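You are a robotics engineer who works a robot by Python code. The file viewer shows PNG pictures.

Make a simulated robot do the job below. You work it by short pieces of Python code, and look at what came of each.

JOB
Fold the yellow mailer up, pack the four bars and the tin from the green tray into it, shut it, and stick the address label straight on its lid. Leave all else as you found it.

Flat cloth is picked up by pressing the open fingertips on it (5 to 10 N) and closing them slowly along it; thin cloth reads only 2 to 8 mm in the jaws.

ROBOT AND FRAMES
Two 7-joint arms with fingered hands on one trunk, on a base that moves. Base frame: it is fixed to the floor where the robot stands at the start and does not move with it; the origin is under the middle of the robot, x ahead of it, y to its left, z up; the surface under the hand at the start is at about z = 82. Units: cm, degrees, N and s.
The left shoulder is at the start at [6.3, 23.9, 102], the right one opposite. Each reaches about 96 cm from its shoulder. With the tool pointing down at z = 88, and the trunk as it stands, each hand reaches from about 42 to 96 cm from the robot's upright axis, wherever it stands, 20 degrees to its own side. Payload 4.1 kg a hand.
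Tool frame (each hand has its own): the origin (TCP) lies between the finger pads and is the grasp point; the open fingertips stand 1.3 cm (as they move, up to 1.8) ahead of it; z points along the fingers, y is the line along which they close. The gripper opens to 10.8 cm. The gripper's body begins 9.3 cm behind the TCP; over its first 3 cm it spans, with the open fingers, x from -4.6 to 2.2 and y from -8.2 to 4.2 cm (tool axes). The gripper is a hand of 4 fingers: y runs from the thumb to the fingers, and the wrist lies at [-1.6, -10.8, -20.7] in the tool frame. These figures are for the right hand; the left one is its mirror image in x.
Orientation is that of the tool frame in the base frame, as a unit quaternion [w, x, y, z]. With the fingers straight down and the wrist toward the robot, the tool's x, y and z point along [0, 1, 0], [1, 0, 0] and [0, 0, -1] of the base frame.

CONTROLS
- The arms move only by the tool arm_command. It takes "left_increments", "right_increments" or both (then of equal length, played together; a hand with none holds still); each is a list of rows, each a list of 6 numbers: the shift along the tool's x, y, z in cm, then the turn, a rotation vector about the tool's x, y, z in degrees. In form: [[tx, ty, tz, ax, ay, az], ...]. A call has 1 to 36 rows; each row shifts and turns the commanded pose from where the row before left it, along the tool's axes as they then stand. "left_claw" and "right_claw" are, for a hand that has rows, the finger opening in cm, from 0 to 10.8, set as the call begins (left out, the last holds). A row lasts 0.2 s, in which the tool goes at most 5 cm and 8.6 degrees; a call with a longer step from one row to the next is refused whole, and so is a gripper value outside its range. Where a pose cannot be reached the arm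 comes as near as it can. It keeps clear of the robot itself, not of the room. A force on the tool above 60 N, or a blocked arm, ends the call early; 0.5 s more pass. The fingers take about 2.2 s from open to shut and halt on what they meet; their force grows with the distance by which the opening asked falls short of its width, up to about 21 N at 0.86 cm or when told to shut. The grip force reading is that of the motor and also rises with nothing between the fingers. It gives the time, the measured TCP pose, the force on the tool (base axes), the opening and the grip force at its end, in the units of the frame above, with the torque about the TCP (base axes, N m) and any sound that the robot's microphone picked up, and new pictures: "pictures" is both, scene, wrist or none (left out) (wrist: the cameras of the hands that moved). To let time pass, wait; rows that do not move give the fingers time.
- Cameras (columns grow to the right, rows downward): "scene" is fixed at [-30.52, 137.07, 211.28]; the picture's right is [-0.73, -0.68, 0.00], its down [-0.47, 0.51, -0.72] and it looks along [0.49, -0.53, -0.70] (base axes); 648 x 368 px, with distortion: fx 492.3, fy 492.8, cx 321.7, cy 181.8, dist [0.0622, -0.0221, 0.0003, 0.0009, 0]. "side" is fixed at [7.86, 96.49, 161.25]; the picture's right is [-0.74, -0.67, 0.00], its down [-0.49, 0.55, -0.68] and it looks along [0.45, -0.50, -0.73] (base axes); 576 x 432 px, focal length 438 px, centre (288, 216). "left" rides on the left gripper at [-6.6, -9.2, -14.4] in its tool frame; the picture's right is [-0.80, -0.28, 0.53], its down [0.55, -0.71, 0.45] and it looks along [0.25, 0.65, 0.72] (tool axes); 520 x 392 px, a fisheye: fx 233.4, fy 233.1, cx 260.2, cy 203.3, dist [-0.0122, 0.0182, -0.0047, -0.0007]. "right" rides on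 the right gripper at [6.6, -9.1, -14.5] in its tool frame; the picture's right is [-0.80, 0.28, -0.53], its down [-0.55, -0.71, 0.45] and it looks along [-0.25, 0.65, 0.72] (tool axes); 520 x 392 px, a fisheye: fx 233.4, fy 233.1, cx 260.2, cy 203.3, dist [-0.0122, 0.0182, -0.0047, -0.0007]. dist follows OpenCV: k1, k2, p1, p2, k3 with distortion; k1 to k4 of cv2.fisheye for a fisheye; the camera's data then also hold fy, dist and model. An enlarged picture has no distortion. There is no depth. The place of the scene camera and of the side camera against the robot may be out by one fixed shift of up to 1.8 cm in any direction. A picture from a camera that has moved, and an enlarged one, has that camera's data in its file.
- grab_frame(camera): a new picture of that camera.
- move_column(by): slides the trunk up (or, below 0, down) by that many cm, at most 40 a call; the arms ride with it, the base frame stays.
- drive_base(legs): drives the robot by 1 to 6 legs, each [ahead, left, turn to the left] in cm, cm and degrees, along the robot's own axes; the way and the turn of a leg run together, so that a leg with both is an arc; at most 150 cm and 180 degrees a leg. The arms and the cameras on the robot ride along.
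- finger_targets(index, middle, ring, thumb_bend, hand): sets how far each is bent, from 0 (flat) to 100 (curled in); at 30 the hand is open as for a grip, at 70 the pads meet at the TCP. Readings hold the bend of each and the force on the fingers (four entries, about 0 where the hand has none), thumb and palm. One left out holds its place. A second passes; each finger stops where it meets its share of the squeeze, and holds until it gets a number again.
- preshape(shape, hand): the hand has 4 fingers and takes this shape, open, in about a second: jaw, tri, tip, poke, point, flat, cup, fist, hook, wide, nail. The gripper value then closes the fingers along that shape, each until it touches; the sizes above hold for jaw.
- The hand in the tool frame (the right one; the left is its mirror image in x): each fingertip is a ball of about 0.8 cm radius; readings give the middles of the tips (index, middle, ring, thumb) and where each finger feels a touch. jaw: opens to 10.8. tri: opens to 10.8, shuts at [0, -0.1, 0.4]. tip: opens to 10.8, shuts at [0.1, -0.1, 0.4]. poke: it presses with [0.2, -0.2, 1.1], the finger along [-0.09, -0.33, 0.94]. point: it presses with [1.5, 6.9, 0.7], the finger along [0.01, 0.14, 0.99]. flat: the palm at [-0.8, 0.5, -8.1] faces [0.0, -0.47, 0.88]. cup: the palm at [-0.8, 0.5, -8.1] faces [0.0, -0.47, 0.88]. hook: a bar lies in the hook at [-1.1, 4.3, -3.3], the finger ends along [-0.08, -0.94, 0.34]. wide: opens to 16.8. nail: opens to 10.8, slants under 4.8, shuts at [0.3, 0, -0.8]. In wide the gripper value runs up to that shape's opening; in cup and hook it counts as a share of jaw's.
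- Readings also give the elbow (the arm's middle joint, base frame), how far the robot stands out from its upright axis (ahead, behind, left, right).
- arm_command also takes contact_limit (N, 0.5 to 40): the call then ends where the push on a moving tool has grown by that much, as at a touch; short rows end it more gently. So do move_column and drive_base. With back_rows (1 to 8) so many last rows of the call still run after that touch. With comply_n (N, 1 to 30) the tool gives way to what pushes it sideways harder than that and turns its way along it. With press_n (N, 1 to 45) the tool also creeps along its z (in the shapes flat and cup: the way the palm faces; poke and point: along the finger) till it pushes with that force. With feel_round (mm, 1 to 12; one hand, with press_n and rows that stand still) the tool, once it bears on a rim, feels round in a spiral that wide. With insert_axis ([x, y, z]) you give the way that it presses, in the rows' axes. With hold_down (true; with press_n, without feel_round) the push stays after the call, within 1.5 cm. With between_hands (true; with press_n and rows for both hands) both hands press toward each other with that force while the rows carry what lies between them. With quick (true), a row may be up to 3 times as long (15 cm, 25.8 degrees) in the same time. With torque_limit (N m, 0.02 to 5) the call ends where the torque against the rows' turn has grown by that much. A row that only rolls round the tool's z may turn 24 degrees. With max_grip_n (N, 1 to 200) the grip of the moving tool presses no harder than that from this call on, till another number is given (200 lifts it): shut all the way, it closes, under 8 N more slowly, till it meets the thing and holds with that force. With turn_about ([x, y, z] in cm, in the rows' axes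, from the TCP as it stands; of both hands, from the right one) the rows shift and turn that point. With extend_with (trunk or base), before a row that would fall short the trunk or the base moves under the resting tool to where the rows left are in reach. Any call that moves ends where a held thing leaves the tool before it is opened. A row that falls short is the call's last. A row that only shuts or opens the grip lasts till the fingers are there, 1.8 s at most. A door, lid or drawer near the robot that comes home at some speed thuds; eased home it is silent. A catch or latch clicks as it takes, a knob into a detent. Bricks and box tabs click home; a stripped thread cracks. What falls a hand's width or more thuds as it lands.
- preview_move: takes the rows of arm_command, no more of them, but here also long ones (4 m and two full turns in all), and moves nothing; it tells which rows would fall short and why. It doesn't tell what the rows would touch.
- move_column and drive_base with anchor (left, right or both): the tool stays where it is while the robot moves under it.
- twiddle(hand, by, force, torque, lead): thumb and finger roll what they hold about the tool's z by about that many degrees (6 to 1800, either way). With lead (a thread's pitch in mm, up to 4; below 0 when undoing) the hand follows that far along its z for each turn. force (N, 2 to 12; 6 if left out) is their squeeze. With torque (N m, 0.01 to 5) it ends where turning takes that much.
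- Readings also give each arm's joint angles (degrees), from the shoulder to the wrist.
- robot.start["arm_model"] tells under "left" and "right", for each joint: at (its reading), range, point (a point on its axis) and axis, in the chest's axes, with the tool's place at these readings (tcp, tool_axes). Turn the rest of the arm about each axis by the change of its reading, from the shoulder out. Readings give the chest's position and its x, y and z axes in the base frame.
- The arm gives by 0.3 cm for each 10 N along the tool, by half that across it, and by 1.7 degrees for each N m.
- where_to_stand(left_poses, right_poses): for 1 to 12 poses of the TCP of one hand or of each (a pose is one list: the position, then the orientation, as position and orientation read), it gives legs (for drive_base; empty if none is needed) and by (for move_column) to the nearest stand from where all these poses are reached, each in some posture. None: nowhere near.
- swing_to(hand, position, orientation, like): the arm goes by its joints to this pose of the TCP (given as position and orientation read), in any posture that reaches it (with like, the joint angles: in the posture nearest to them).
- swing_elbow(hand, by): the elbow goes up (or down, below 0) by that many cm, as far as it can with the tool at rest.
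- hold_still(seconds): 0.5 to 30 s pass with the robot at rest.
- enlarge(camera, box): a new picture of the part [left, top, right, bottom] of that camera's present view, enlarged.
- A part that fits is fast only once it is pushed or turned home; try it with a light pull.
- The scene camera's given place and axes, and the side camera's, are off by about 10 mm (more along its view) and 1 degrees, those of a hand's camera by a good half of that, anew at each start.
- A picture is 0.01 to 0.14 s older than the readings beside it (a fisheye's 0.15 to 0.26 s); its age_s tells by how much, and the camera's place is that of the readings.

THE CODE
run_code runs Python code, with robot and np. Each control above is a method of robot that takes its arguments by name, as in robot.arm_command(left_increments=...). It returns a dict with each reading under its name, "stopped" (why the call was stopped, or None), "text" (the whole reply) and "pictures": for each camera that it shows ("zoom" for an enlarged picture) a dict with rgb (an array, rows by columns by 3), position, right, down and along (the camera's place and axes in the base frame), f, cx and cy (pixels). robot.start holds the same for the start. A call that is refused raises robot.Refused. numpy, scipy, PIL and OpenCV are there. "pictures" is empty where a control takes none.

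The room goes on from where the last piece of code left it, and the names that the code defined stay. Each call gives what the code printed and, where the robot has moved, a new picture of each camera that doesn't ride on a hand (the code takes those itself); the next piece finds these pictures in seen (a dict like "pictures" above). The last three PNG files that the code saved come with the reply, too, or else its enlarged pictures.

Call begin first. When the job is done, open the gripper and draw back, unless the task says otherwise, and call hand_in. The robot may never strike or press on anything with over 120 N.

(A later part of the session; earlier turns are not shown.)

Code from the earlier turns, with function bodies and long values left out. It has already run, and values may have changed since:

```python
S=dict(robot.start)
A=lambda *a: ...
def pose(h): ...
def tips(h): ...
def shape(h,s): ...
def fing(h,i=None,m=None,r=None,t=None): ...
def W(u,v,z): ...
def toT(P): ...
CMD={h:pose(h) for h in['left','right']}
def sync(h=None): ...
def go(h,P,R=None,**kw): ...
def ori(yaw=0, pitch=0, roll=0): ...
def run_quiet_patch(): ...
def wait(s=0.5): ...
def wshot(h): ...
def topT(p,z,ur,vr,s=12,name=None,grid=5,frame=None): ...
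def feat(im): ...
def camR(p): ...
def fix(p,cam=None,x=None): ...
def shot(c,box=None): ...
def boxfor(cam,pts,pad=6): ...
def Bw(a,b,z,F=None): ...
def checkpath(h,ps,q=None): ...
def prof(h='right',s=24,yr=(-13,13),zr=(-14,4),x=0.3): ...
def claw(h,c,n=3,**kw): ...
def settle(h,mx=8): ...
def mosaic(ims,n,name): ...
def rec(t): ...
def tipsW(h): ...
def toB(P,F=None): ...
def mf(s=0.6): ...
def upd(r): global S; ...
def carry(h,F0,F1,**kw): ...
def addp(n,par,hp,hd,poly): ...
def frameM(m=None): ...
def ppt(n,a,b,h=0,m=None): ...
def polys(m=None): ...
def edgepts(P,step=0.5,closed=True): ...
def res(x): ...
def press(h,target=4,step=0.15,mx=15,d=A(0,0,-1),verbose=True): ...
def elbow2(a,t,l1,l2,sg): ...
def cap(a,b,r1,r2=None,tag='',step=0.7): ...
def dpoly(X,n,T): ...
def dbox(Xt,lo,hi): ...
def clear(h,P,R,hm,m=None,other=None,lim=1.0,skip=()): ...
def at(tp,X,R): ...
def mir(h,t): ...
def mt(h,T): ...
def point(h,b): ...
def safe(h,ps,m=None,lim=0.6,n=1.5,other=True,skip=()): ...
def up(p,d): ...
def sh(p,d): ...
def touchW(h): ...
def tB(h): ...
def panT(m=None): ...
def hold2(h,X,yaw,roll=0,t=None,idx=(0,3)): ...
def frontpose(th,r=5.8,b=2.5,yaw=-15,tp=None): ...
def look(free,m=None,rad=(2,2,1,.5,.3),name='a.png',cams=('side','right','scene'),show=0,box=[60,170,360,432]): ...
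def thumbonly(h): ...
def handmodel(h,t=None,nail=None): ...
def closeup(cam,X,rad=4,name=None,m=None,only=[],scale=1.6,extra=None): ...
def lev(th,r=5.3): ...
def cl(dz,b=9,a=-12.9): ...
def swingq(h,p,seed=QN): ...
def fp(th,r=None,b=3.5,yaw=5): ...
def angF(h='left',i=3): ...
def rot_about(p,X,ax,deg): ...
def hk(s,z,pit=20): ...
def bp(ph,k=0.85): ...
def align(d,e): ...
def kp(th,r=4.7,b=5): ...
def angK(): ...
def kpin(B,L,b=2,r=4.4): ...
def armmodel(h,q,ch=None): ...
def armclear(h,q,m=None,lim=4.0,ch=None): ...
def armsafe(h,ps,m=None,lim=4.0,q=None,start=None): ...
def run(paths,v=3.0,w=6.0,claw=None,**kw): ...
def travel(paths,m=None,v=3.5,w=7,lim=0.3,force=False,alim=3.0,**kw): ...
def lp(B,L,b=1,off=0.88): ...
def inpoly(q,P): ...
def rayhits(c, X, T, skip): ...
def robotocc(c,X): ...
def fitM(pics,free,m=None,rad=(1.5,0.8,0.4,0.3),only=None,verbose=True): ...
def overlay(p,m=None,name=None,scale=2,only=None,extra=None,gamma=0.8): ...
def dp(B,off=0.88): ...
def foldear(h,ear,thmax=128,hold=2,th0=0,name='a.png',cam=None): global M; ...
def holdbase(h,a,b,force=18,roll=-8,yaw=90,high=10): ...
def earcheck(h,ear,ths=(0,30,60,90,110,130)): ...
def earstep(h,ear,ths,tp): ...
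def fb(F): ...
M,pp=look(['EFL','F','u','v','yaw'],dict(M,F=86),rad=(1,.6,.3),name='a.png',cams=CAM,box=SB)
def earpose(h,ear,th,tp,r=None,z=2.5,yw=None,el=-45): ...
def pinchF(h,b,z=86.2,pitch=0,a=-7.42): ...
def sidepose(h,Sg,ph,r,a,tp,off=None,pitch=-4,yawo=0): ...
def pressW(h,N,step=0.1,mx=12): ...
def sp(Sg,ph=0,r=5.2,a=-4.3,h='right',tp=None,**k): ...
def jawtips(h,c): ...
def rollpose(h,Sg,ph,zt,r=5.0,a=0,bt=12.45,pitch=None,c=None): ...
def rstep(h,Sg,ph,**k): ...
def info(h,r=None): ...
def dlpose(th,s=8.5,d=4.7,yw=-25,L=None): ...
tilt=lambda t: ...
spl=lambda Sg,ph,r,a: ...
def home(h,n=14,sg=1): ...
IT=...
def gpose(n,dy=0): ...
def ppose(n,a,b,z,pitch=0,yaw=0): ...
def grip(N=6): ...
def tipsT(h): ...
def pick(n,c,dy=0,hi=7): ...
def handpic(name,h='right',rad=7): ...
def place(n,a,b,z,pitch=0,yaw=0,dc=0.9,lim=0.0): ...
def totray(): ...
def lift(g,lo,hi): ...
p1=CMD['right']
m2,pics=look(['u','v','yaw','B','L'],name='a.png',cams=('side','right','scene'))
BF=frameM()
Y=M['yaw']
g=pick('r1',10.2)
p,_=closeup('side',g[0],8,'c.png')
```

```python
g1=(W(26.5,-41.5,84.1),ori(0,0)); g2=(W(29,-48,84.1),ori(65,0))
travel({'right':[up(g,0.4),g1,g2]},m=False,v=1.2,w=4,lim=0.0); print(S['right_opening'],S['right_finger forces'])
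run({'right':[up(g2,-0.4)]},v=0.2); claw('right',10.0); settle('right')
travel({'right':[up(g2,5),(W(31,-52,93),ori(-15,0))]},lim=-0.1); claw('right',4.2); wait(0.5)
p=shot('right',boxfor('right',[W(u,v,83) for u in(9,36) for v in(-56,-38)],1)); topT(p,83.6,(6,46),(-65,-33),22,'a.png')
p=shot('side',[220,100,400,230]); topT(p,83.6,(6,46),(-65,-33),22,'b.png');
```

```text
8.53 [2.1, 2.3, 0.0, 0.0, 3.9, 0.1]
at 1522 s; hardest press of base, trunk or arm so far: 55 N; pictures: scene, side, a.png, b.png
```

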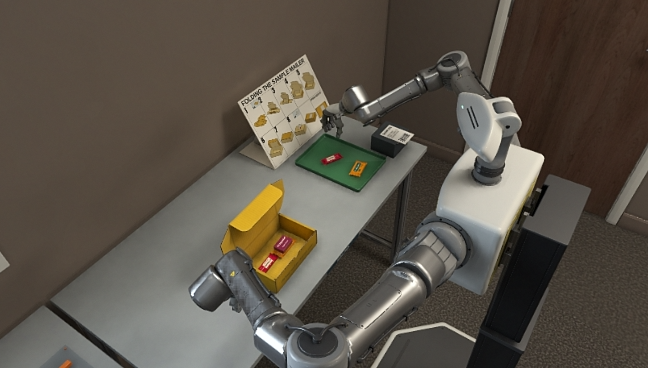

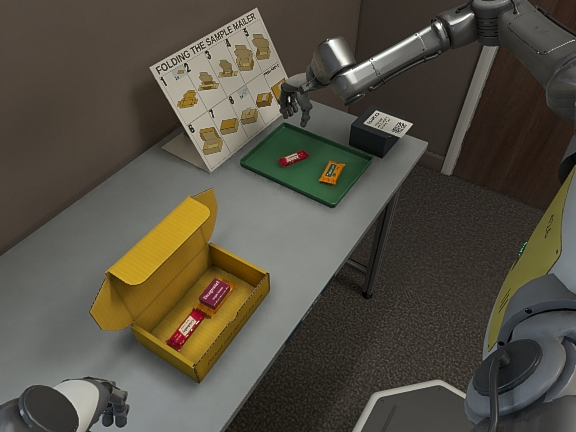

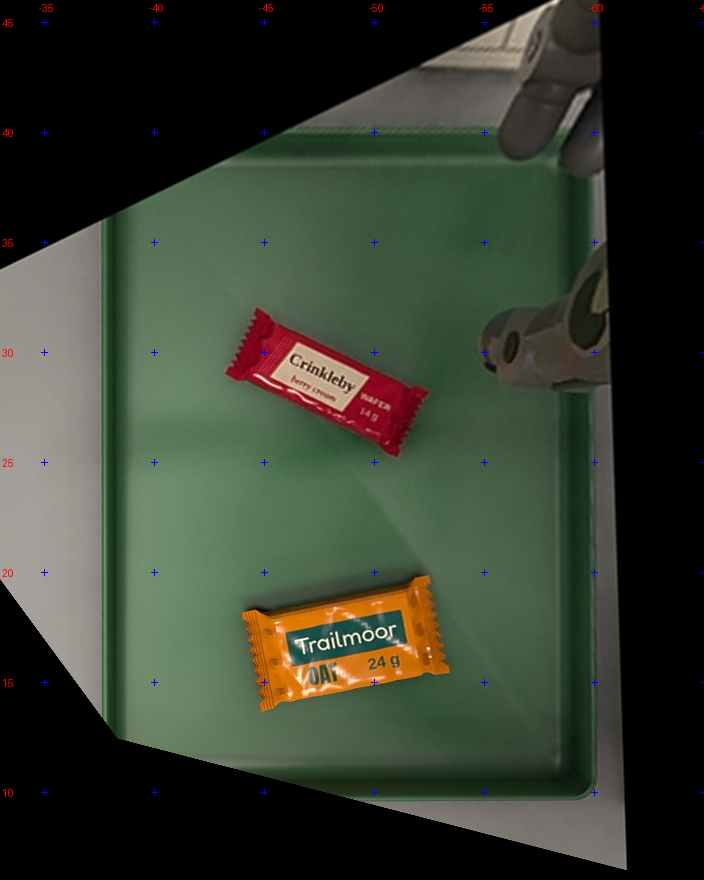

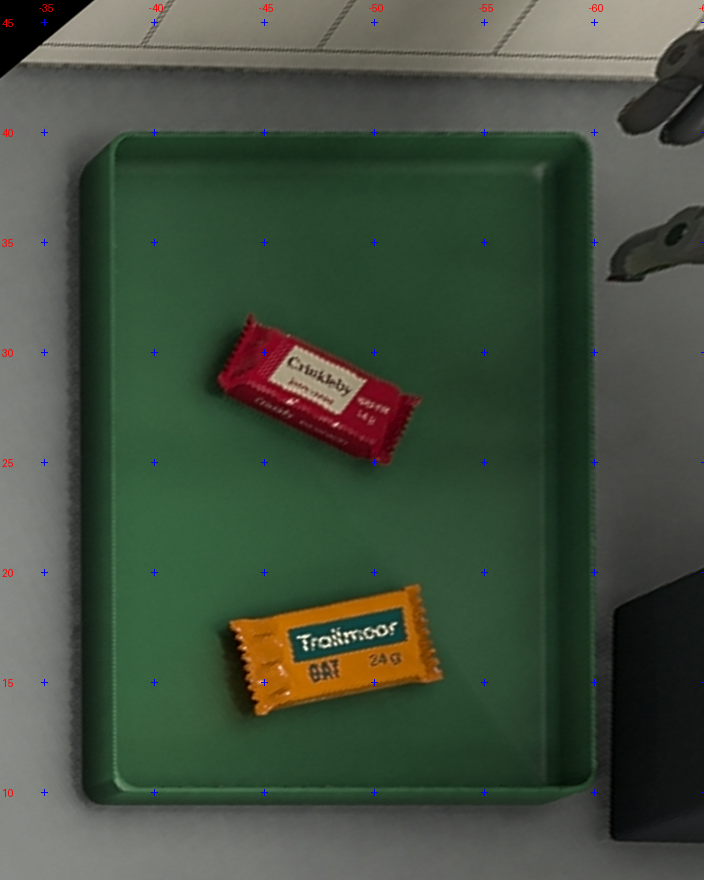

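```python
IT['r1'].update(u=28.75,v=-47.9,yaw=-25.3,dx=0.4,z=83.65)
for a,pt in[(-3.0,-10),(-2.9,-12),(-2.8,-8)]:
    P,R=ppose('r1',a,4.3,84.1,pt); print(a,pt,clear('right',P,R,handmodel('right',jawtips('right',3.1)),None,None,0.6),checkpath('right',[(P,R)])[0][::3])
g=pick('r1',4.2); grip(6); lift(g,1.8,3.2)
def place2(n,a,b,z,pitch=0,dc=0.7):
    pp_=ppose(n,a,b,z,pitch); c0=CMD['right']
    hi=ppose(n,-2.3,b,92.6,0); mid=ppose(n,min(a,-1.2),b,88.3,pitch*0.7); side_=ppose(n,-2.5,-20,93,0)
    travel({'right':[(A(c0[0][0],c0[0][1],92.5),c0[1]),side_,hi,mid,up(pp_,1.8)]},v=2.5,w=5,lim=-0.1)
    print('held',S['right_opening'],S['right_finger forces'])
    for dz in(1.0,0.6,0.3,0.15,0):
        run({'right':[up(pp_,dz)]*2},v=0.4); f=mf(0.5)['right']; print(dz,f,S['right_finger forces'])
        if f[2]>0.9: break
    return hi,mid
hi,mid=place2('r1',-2.9,4.3,83.95,-11)
handpic('a.png')
```

```text
-3.0 -10 {'table:midtip': 0.4, 'table:idxtip': 0.4, 'base:ringtip': 0.4, 'base:midtip': 0.0, 'base:idxtip': -0.0, 'F:thb': 0.2} ([77, 1, -91, 82, 48, -79, 103], 24)
-2.9 -12 {'table:midtip': 0.4, 'table:idxtip': 0.3, 'base:ringtip': 0.3, 'base:midtip': -0.1, 'base:idxtip': -0.1, 'F:thb': 0.5} ([78, 1, -90, 80, 50, -78, 102], 24)
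-2.8 -8 {'table:midtip': 0.5, 'table:idxtip': 0.5, 'base:ringtip': 0.5, 'base:midtip': 0.1, 'base:idxtip': 0.1, 'F:thb': 0.1} ([77, 1, -91, 82, 45, -80, 104], 24)
above [0.0, 0.1, 0.0, 0.0, 0.1, 0.0]
down [0.2, 0.1, 0.0, 0.0, 0.0, 0.0] [[32.01, -47.76, 83.36], [31.09, -49.51, 83.39], [30.38, -50.98, 83.77], [26.18, -46.25, 83.46]]
grip 2.5 [3.1, 1.7, 0.7, 0.0, 5.5, 0.1] [0.1, 0.2, 0.5]
2.31 [3.2, 2.0, 0.5, 0.1, 5.8, 0.1] [-0.24  0.08 -0.48]
held 2.38 [3.0, 1.9, 1.0, 0.1, 5.8, 0.1]
1.0 [-0.35 -0.13 -0.07] [2.9, 2.1, 1.0, 0.0, 5.8, 0.0]
0.6 [0.03 0.08 0.53] [2.9, 2.5, 0.9, 0.0, 5.8, 0.0]
0.3 [-0.54 -0.67  4.66] [2.3, 7.8, 0.7, 0.1, 6.0, 0.0]
at 1544 s; hardest press of base, trunk or arm so far: 55 N; pictures: scene, side, b.png, a.png
```

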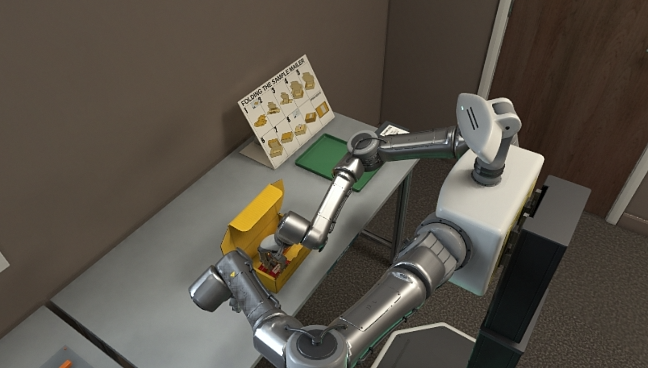

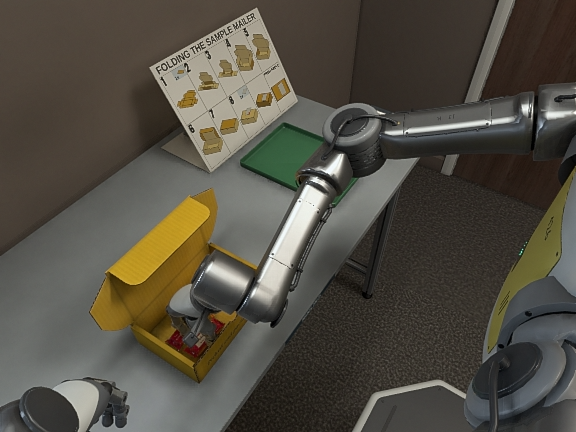

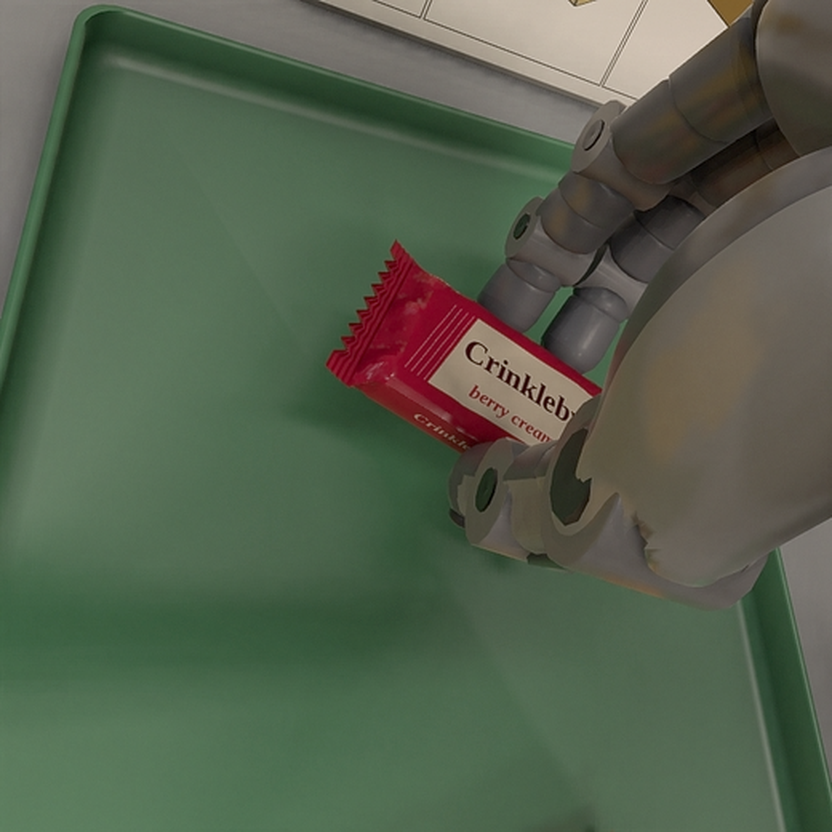

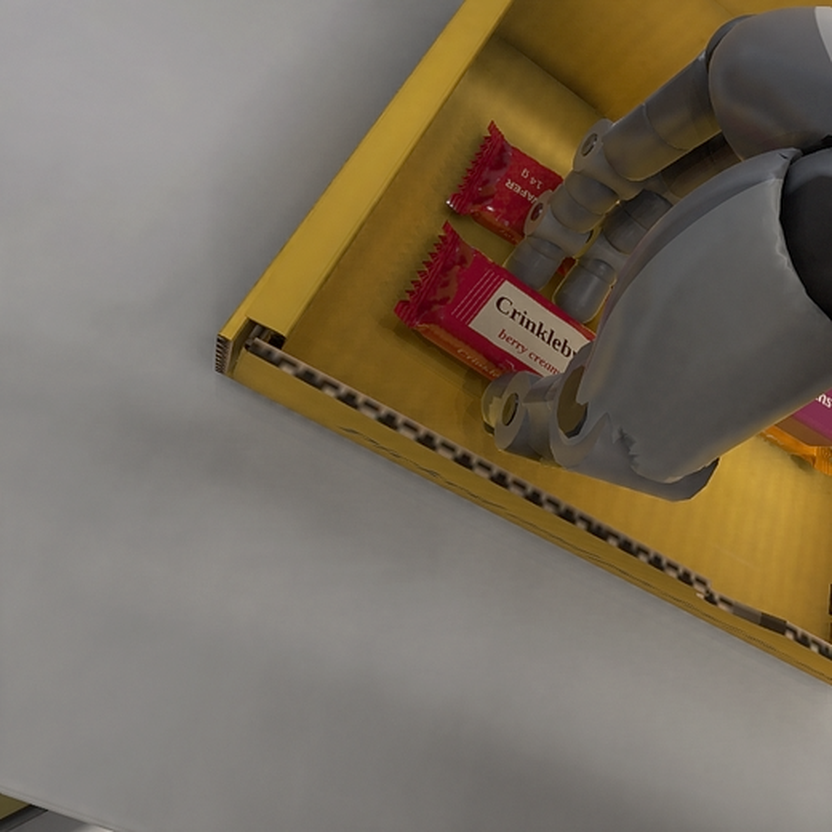

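```python
go('right',CMD['right'][0]+A(0,0,0.25)); print(S['right_finger forces'])
claw('right',3.1); settle('right'); print(S['right_opening'],S['right_finger forces'])
p1=CMD['right']
run({'right':[sh(p1,BF[1]@A(0.1,0,0.8)),sh(p1,BF[1]@A(0.4,0,2.3))]},v=0.6)
travel({'right':[mid,hi,ppose('r1',-2.5,-8,93)]},v=2,lim=-0.1)
m2,pics=look(['u','v','yaw','B','L'],name='a.png',cams=('side','right','scene')); M.update(m2); BF=frameM(); Y=M['yaw']
topT(pics[0],83.6,(-9,9),(-13,13),30,'c.png',grid=2,frame=BF)
totray(); IT['o1']['z']=83.65
g=pick('o1',5.4); grip(6); lift(g,3.0,4.2)
```

```text
[2.6, 2.1, 0.8, 0.0, 5.5, 0.0]
2.97 [0.0, 0.5, 0.1, 0.0, 0.0, 0.0]
{'u': 16.4, 'v': 2.5, 'yaw': 1.8, 'B': 86.7, 'L': -2.2} n 1456 med 0.046
above [0.1, 0.1, 0.1, 0.0, 0.0, 0.1]
down [0.5, 0.5, 0.1, 0.0, 0.1, 0.1] [[20.08, -46.61, 83.21], [20.43, -48.42, 83.3], [20.73, -50.06, 83.69], [13.4, -49.05, 83.45]]
grip 3.46 [4.8, 1.7, 1.2, 0.0, 6.6, 0.1] [0.6, -1.0, 2.6]
3.44 [3.3, 1.9, 0.9, 0.0, 6.0, 0.0] [ 0.38 -0.33 -0.27]
at 1566 s; hardest press of base, trunk or arm so far: 55 N; pictures: scene, side, a.png, c.png, b.png
```

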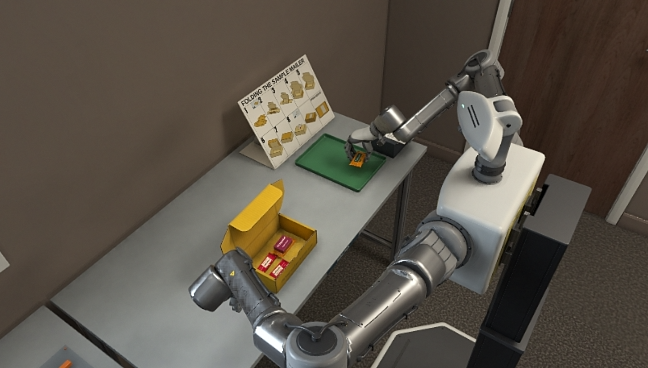

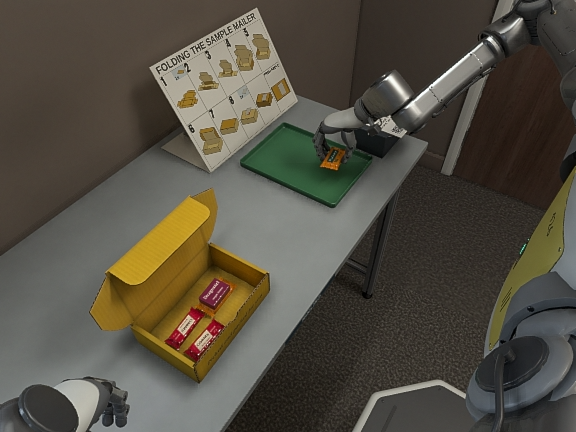

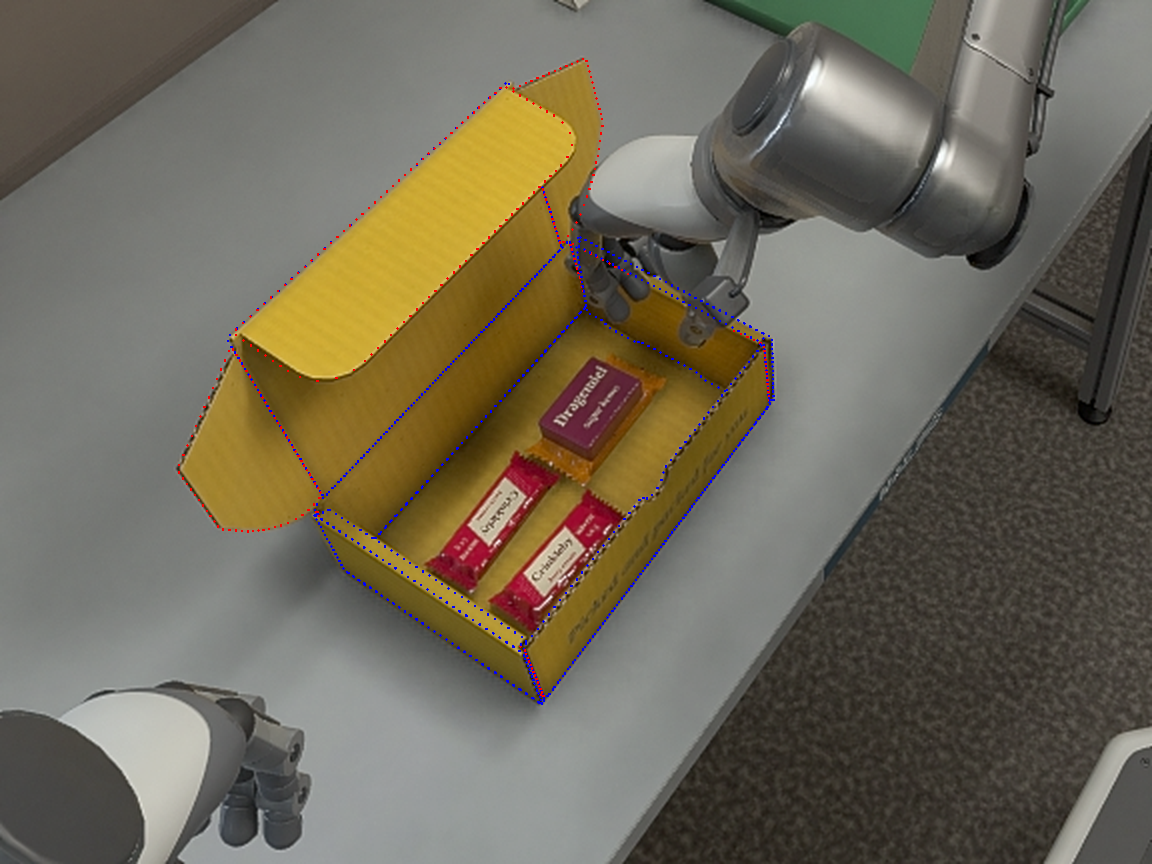

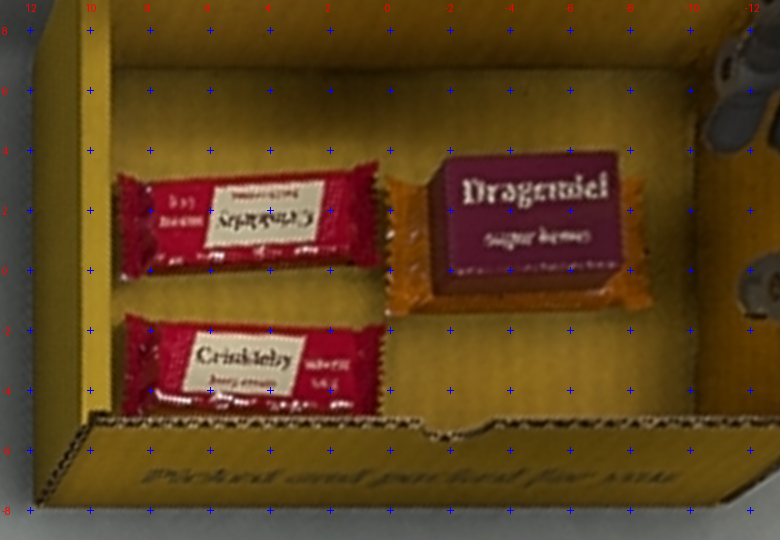

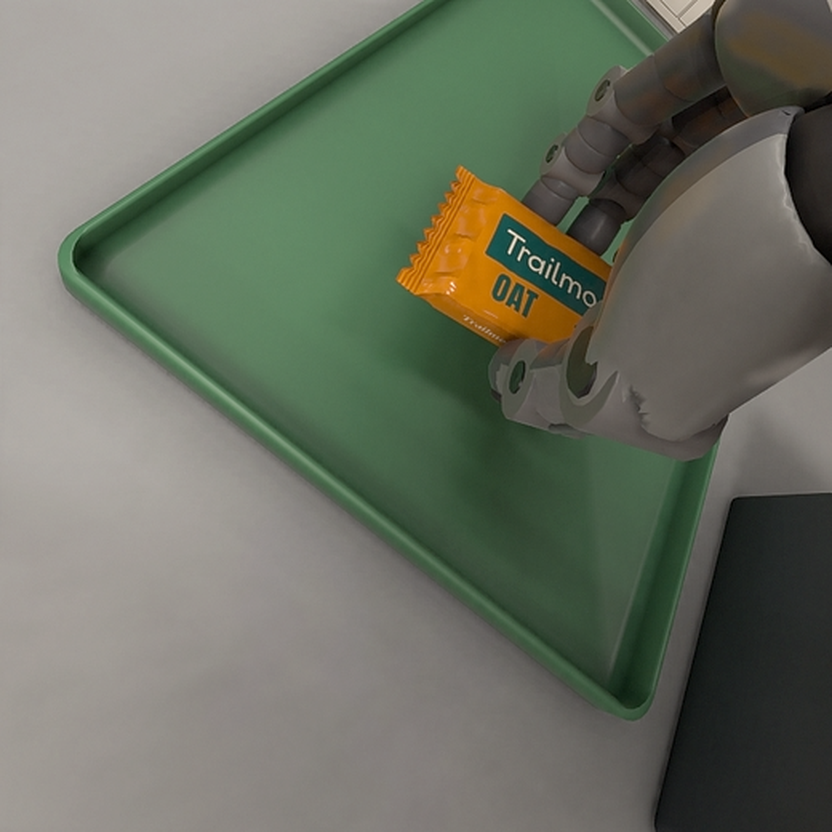

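```python
hi,mid=place2('o1',1.15,4.5,84.85,0)
claw('right',4.3); settle('right'); print(S['right_opening'],S['right_finger forces'])
p1=CMD['right']
run({'right':[sh(p1,BF[1]@A(0,0,0.8)),sh(p1,BF[1]@A(-0.4,0,2.3))]},v=0.6)
travel({'right':[mid,hi,ppose('o1',-2.5,-8,93),(Bw(-5,-18,96),ori(Y+45,0))]},v=2,lim=-0.2)
m2,pics=look(['u','v','yaw','B','L'],name='a.png',cams=('side','right','scene')); M.update(m2); BF=frameM(); Y=M['yaw']
topT(pics[0],83.6,(-9,9),(-13,13),30,'c.png',grid=2,frame=BF);
```

```text
held 3.48 [3.3, 2.0, 0.8, 0.0, 6.1, 0.1]
1.0 [ 0.34  0.09 -0.38] [3.2, 1.9, 0.8, 0.0, 5.9, 0.0]
0.6 [-0.03  0.01 -0.39] [3.1, 1.9, 0.7, 0.1, 5.6, 0.1]
0.3 [-0.07  0.05 -0.53] [3.1, 1.8, 0.6, 0.0, 5.6, 0.0]
0.15 [-0.09 -0.11 -0.62] [3.0, 1.9, 0.7, 0.0, 5.6, 0.0]
0 [-0.14 -0.21  0.58] [2.9, 1.6, 0.7, 0.0, 5.9, 0.0]
4.18 [0.1, 0.0, 0.0, 0.0, 0.1, 0.0]
{'u': 16.3, 'v': 2.5, 'yaw': 2.0, 'B': 86.9, 'L': -2.8} n 1760 med 0.052
at 1588 s; hardest press of base, trunk or arm so far: 55 N; pictures: scene, side, a.png, c.png
```

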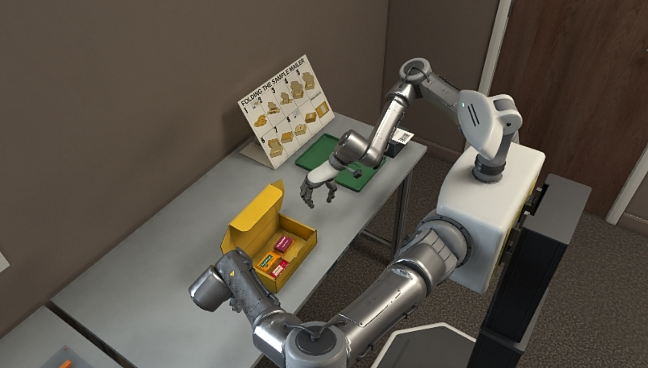

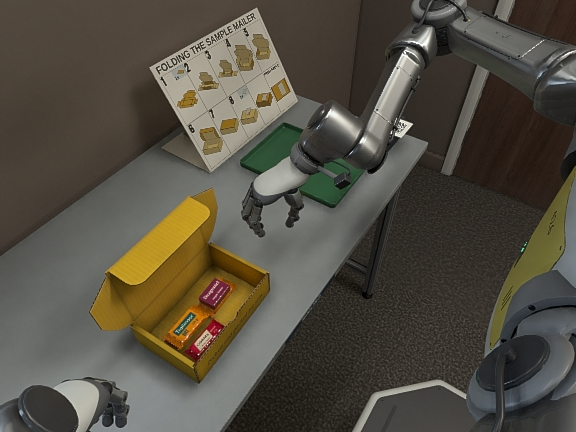

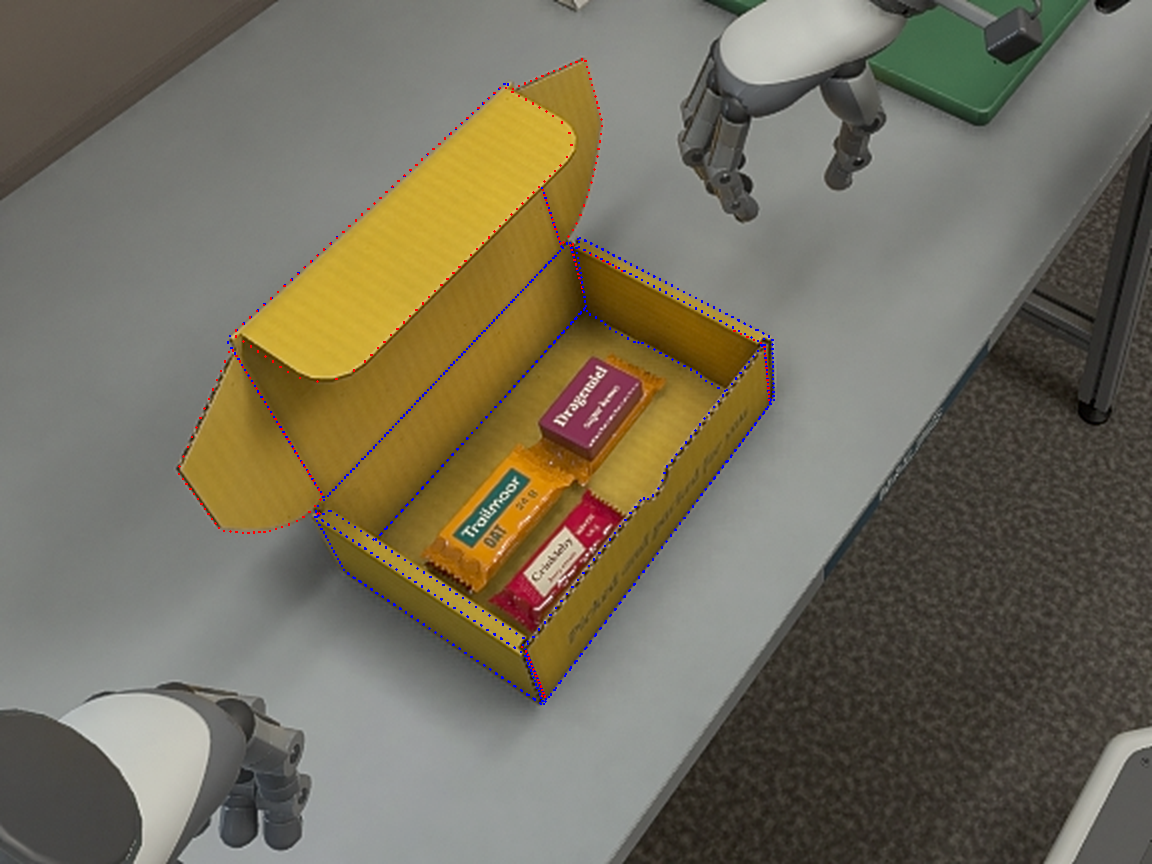

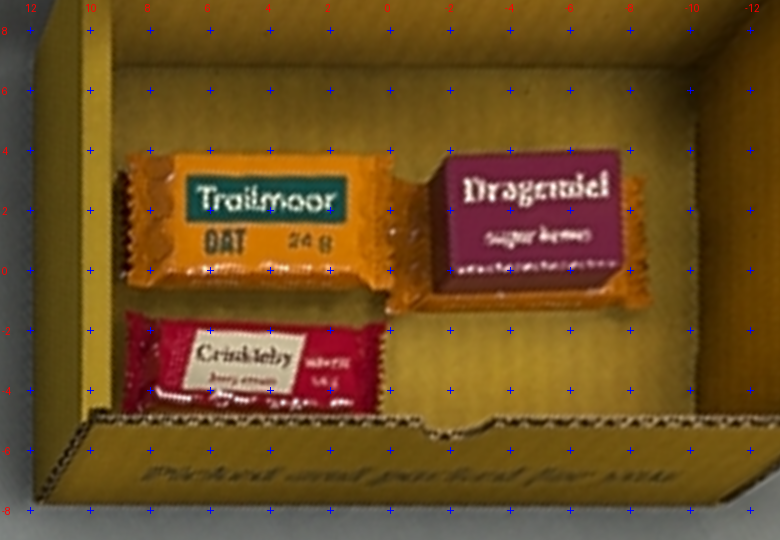

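```python
shape('right','point'); settle('right'); tpt=tips('right')[0]; print(tips('right'),S['right_bend'])
def pb(a,z,b=4.4,pt=-5,ro=0): return at(tpt,Bw(a,b,z),ori(Y+90,pt,ro))
for pt,ro in[(-5,0),(-10,0),(0,0)]:
  for a in(-5.8,-4.3):
    P,R=pb(a,83.5,pt=pt,ro=ro); hm=handmodel('right'); X=toB(hm[0]@R.T+P)
    low=(X[:,2]-hm[1])[(X[:,0]>-2)&(X[:,1]>-9)].min()
    print(pt,a,clear('right',P,R,hm,None,(pose('left'),handmodel('left')),0.6),round(low,1),checkpath('right',[(P,R)])[0][::3])
```

```text
[[ 1.37  6.36  0.35]
 [-1.16 -0.79 -6.1 ]
 [-2.66 -1.09 -6.81]
 [ 1.03  3.39 -2.81]] [28.0, 100.0, 100.0, 99.0]
-5 -5.8 {'base:idxtip': 0.2, 'F:idx': 0.6} 87.2 ([86, 19, -102, 93, 84, -29, 2], 42)
-5 -4.3 {'base:idxtip': 0.2} 86.7 ([86, 18, -101, 90, 88, -30, -4], 41)
-10 -5.8 {'base:idxtip': 0.2, 'F:idx': 0.6} 87.4 ([86, 17, -99, 91, 84, -37, 1], 40)
-10 -4.3 {'base:idxtip': 0.2} 87.1 ([86, 16, -98, 88, 88, -38, -3], 39)
0 -5.8 {'base:idxtip': 0.2, 'F:idx': 0.6} 86.9 ([88, 19, -108, 94, 83, -18, 3], 39)
0 -4.3 {'base:idxtip': 0.2} 86.4 ([86, 19, -104, 91, 89, -22, -5], 42)
at 1591 s; hardest press of base, trunk or arm so far: 55 N; pictures: scene, side
```

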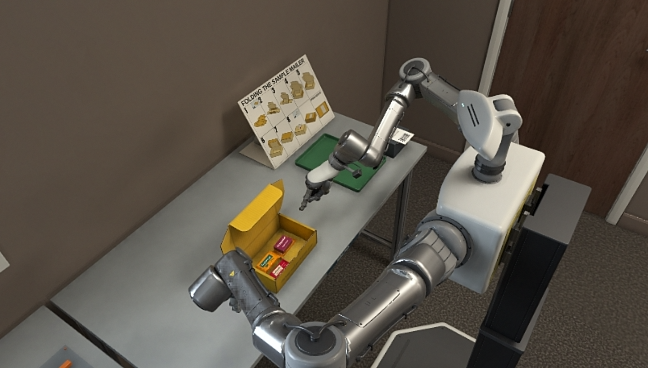

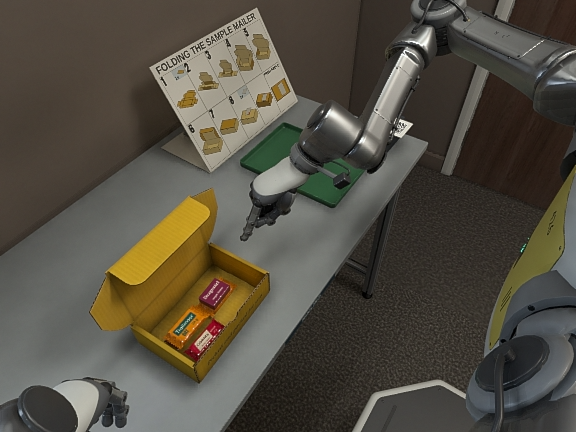

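```python
travel({'right':[pb(-5.8,93,-4),pb(-5.8,91),pb(-5.8,85)]},lim=0.2)
run({'right':[pb(-5.8,83.6)]},v=0.4); print(S['right_finger forces'],toB(tipsW('right')[0]))
run({'right':[pb(-4.25,83.6)]},v=0.3); print(S['right_finger forces'],toB(tipsW('right')[0]))
run({'right':[pb(-5.3,84)]},v=0.5)
travel({'right':[pb(-5.5,91),pb(-5.8,95,-12)]},lim=0.2)
m2,pics=look(['u','v','yaw','B','L','DL','DR','K','F'],name='a.png',cams=('side','right','left','scene')); M.update(m2); BF=frameM(); Y=M['yaw']
topT(pics[0],83.6,(-9,9),(-13,13),30,'c.png',grid=2,frame=BF);
```

```text
[0.1, 0.1, 0.0, 0.0, 0.0, 0.0] [-5.51435617  4.50628116 83.54899073]
[0.2, 0.0, 0.0, 0.0, 0.0, 0.0] [-4.00702772  4.47213021 83.5411956 ]
{'u': 16.4, 'v': 2.5, 'yaw': 1.9, 'B': 87.6, 'L': -3.3, 'DL': 14.5, 'DR': 1.5, 'K': 104.0, 'F': 91.3} n 1995 med 0.063
at 1600 s; hardest press of base, trunk or arm so far: 55 N; pictures: scene, side, a.png, c.png
```

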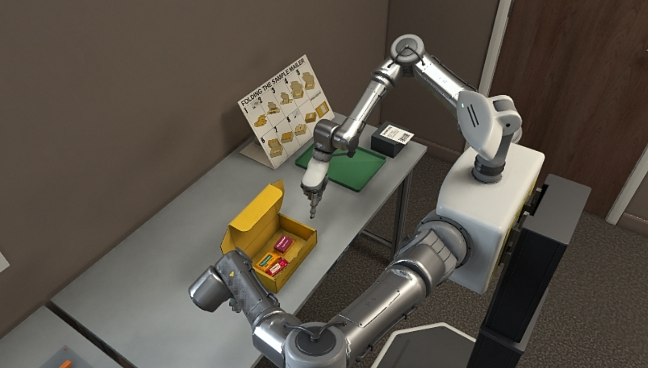

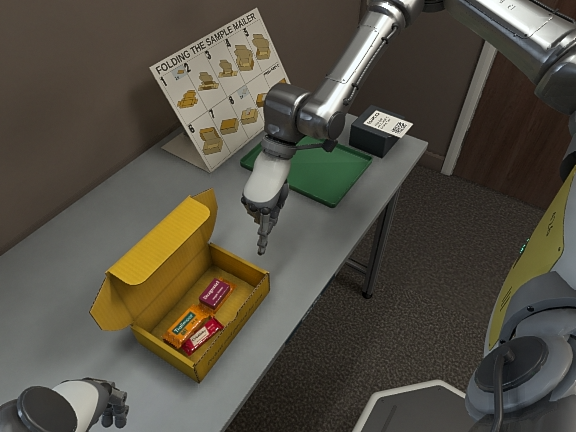

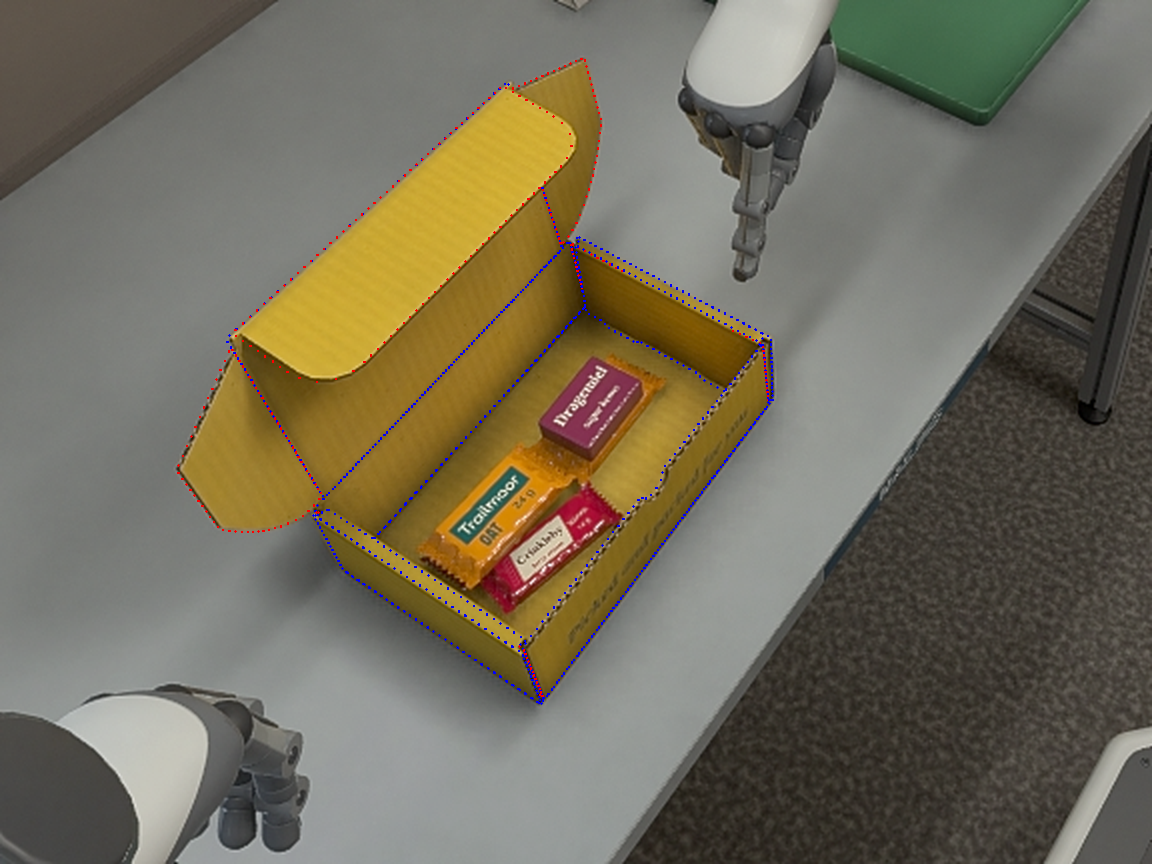

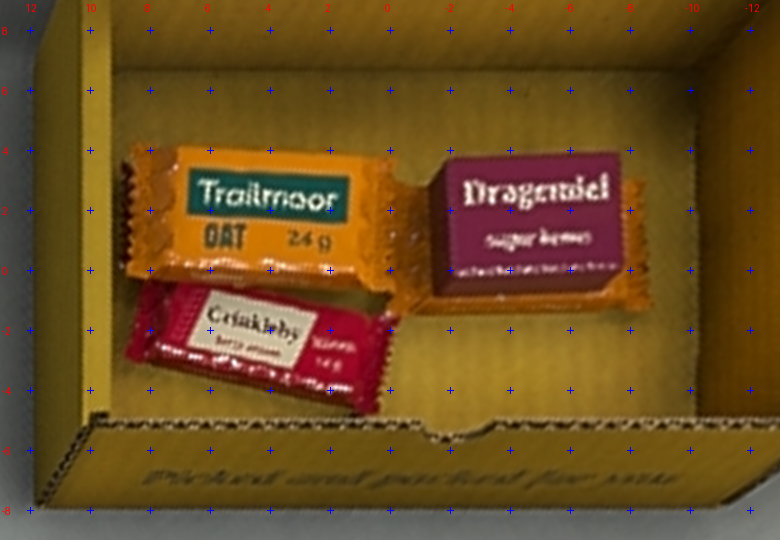

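```python
travel({'right':[(W(6,-32,98),ori(60,0))]})
r=upd(robot.drive_base(legs=[[-3,18,0]])); sync(); print(r['stopped'],toT(A(*S['robot x, y, heading'][:2],0)),S['robot x, y, heading'])
shape('right','jaw'); claw('right',3.5); settle('right')
tl=point('left',0)
if S['left_bend'][0]>2:
    fing('left',i=30); settle('left'); fing('left',i=0); settle('left')
tl=A(-1.3,10.45,-2.7); print(tips('left')[0])
def dustpose(h,D,tp,s=7.0,d=4.7,lean=None,yw=None):
    sd='L' if h=='left' else 'R'; sg=1 if sd=='L' else -1
    lean=np.interp(D,[M['D'+sd],M['D'+sd]+15,60,90,125],[0,10,8,3,-2]) if lean is None else lean
    mm=dict(M,**{'D'+sd:D}); dB=np.clip(lean*0.5,-2,max(0,91-M['B'])); mm['B']=M['B']+dB; mm['L']=M['L']+lean-dB
    yw=np.interp(D,[0,20,80],[100,96,68]) if yw is None else yw
    return at(tp,ppt('D'+sd,14.25+s,sg*(10.5+d),-0.88,mm),ori(Y-sg*yw,-4)),mm
pF=pinchF('right',7.3,z=86.6,pitch=1)
print(checkpath('right',[up(pF,8),pF]),clear('right',*pF,handmodel('right'),None,None,0.6))
for D in(0,15,30,60,90,110,125):
    (P,R),mm=dustpose('left',D,tl); print(D,np.round(toB(P+R@tl),1),clear('left',P,R,handmodel('left'),mm,(pF,handmodel('right')),0.8),checkpath('left',[(P,R)])[0][::3])
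```

```text
None [-44.98893308   2.62518585   0.        ] [-11.41, 66.26, 8.4]
[-1.33 10.38 -2.78]
[([79, 27, -91, 121, 38, -92, 113], np.float64(0.0), np.float64(0.0), 23, [2.0, -26.0, 120.0]), ([70, 24, -94, 114, 28, -89, 112], np.float64(0.0), np.float64(0.0), 26, [0.0, -26.0, 113.0])] {}
0 [ 9.3 15.2 96.1] {'DL:idx': -0.0, 'DL:idxtip': -0.0} ([66, 43, -51, 59, 105, -84, -74], 31)
15 [ 8.  15.3 96.2] {'DL:idx': 0.2, 'DL:idxtip': 0.0} ([63, 47, -51, 69, 104, -81, -67], 34)
30 [ 5.2 15.  96.1] {'DL:idx': 0.6, 'DL:idxtip': 0.0} ([58, 54, -50, 84, 103, -75, -55], 40)
60 [ 3.4 13.6 96.1] {'DL:idx': 0.7, 'DL:idxtip': 0.0} ([53, 61, -52, 102, 95, -63, -31], 42)
90 [ 3.2 11.4 96.4] {'DL:idxtip': 0.1} ([52, 63, -54, 111, 85, -58, -12], 33)
110 [ 3.7  9.7 96.6] {'DL:idxtip': 0.1} ([53, 60, -55, 110, 83, -59, -11], 34)
125 [ 4.5  8.5 96.7] {'DL:idxtip': 0.1} ([55, 59, -55, 109, 83, -59, -10], 35)
at 1613 s; hardest press of base, trunk or arm so far: 55 N; pictures: scene, side
```

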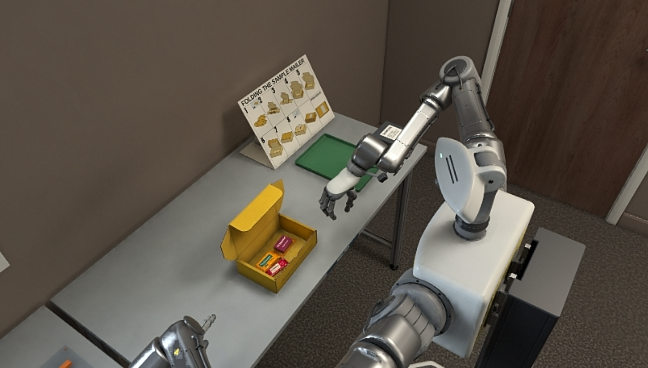

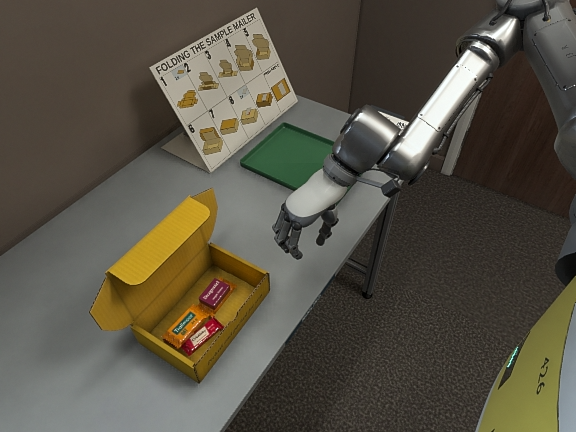

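```python
travel({'right':[(Bw(-10,-12,97),ori(Y+25,0)),up(pF,8),pF]})
claw('right',0,n=7,max_grip_n=200); settle('right'); pressW('right',8)
m2,pics=look(['u','v','yaw','B','L','DL','F','dz','ty'],name='b.png',cams=('side','right','left','scene')); M.update(m2); BF=frameM(); Y=M['yaw']
p0=dustpose('left',0,tl)[0]
travel({'left':[sh(dustpose('left',0,tl,yw=85)[0],BF[1]@A(-4,7,1)),sh(p0,BF[1]@A(0.3,3.5,0)),p0]},v=2.5,lim=0.2)
def duststep(h,Ds,tp,**k):
    o='left' if h=='right' else 'right'
    for D in Ds:
        run({h:[dustpose(h,D,tp,**k)[0]]},v=0.5,w=3); print(D,S[h+'_finger forces'],tB(h)[0],np.round(toB(tipsW(h)[0]),1),S[o+'_wrist_force'])
        if S[h+'_finger forces'][0]>4.5: break
    return D
D=duststep('left',[14,20,26,32,40,50,60],tl)
m2,pics=look(['u','v','yaw','B','L','DL','ty'],dict(dustpose('left',D,tl)[1],DL=D-8),name='a.png',cams=('side','right','left','scene'))
```

```text
pressW right [-0.51 -3.01  9.05] [14.0, 3.9, 1.6, 0.0, 19.9, 0.0] [ 8.76  9.57 86.4 ]
{'u': 15.7, 'v': 1.9, 'yaw': -3.4, 'B': 88.5, 'L': -4.9, 'DL': 13.8, 'F': 91.4, 'dz': 0.1, 'ty': -0.5} n 1747 med 0.051
Traceback (most recent call last):
  File "code157", line 12, in <module>
    D=duststep('left',[14,20,26,32,40,50,60],tl)
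  File "code157", line 9, in duststep
    run({h:[dustpose(h,D,tp,**k)[0]]},v=0.5,w=3); print(D,S[h+'_finger forces'],tB(h)[0],np.round(toB(tipsW(h)[0]),1),S[o+'_wrist_force'])
                                                                                ~~~~~^^^
IndexError: list index out of range
at 1635 s; hardest press of base, trunk or arm so far: 55 N; pictures: scene, side, b.png
```

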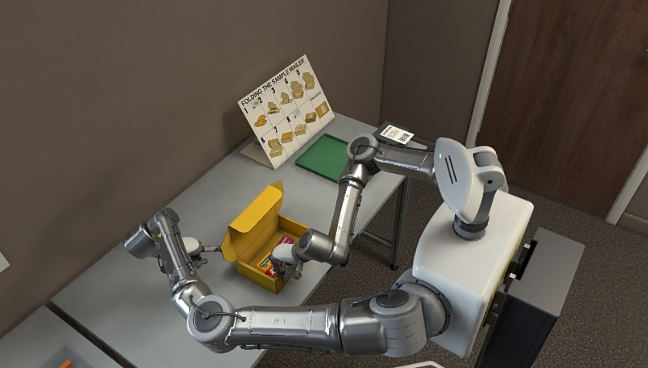

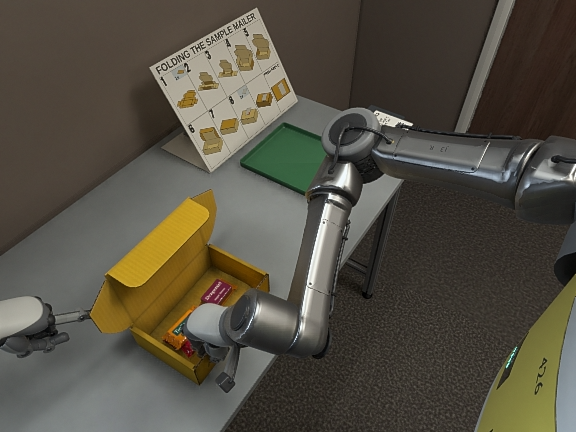

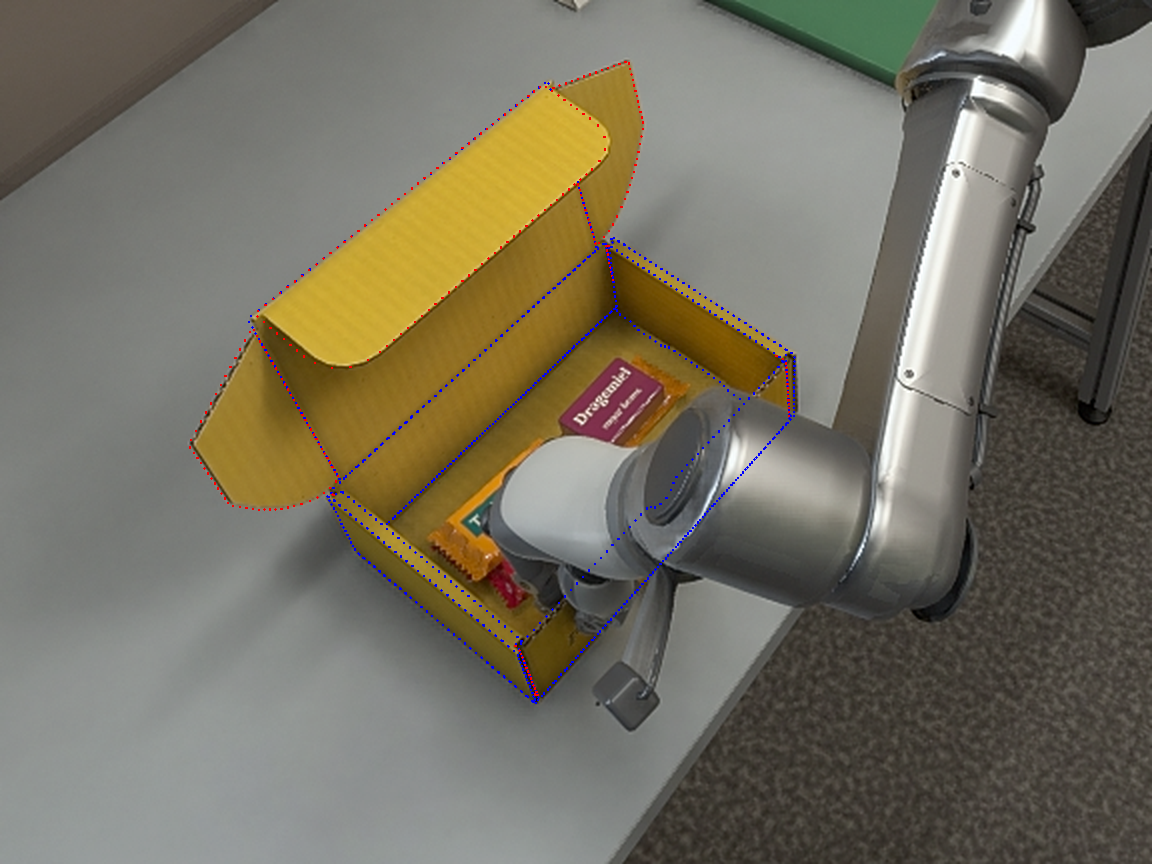

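```python
def duststep(h,Ds,tp,**k):
    o='left' if h=='right' else 'right'
    for D in Ds:
        run({h:[dustpose(h,D,tp,**k)[0]]},v=0.5,w=3); print(D,S[h+'_finger forces'],tB(h)[:1],np.round(toB(tipsW(h)[0]),1),S[o+'_wrist_force'])
        if S[h+'_finger forces'][0]>4.5: break
    return D
D=duststep('left',[18,22,26,32,40,50,60],tl)
m2,pics=look(['u','v','yaw','B','L','DL','ty'],dict(dustpose('left',D,tl)[1],DL=D-8),name='a.png',cams=('side','right','left','scene'))
```

```text
18 [0.3, 0.0, 0.0, 0.0, 0.1, 0.0] [] [ 7.5 15.2 96. ] [-1.6, 1.5, 6.2]
22 [1.2, 0.1, 0.0, 0.0, 0.0, 0.0] [[6.19, 14.28, 96.09]] [ 6.6 15.  96.3] [-2.3, 1.8, 6.4]
26 [1.6, 0.0, 0.0, 0.0, 0.1, 0.0] [[5.85, 14.4, 95.73]] [ 6.4 15.2 95.9] [0.5, -0.3, 5.7]
32 [1.4, 0.0, 0.0, 0.1, 0.0, 0.1] [[5.15, 13.58, 96.67]] [ 5.7 14.4 96.7] [-0.2, -1.5, 6.1]
  >> ['heard: click, click']
40 [1.9, 0.1, 0.0, 0.0, 0.0, 0.0] [[4.89, 14.02, 95.31]] [ 5.3 15.  95.5] [-2.1, -2.6, 5.9]
50 [2.6, 0.0, 0.0, 0.1, 0.1, 0.0] [[4.12, 13.38, 95.93]] [ 4.5 14.2 96. ] [0.4, -0.7, 5.8]
60 [3.5, 0.0, 0.1, 0.0, 0.0, 0.0] [[3.68, 12.84, 95.69]] [ 4.  13.9 95.9] [-2.7, -1.1, 5.2]
{'u': 16.2, 'v': 2.6, 'yaw': 1.3, 'B': 92.9, 'L': 12.2, 'DL': 27.2, 'ty': -2.6} n 1470 med 0.088
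at 1643 s; hardest press of base, trunk or arm so far: 55 N; pictures: scene, side, a.png
```

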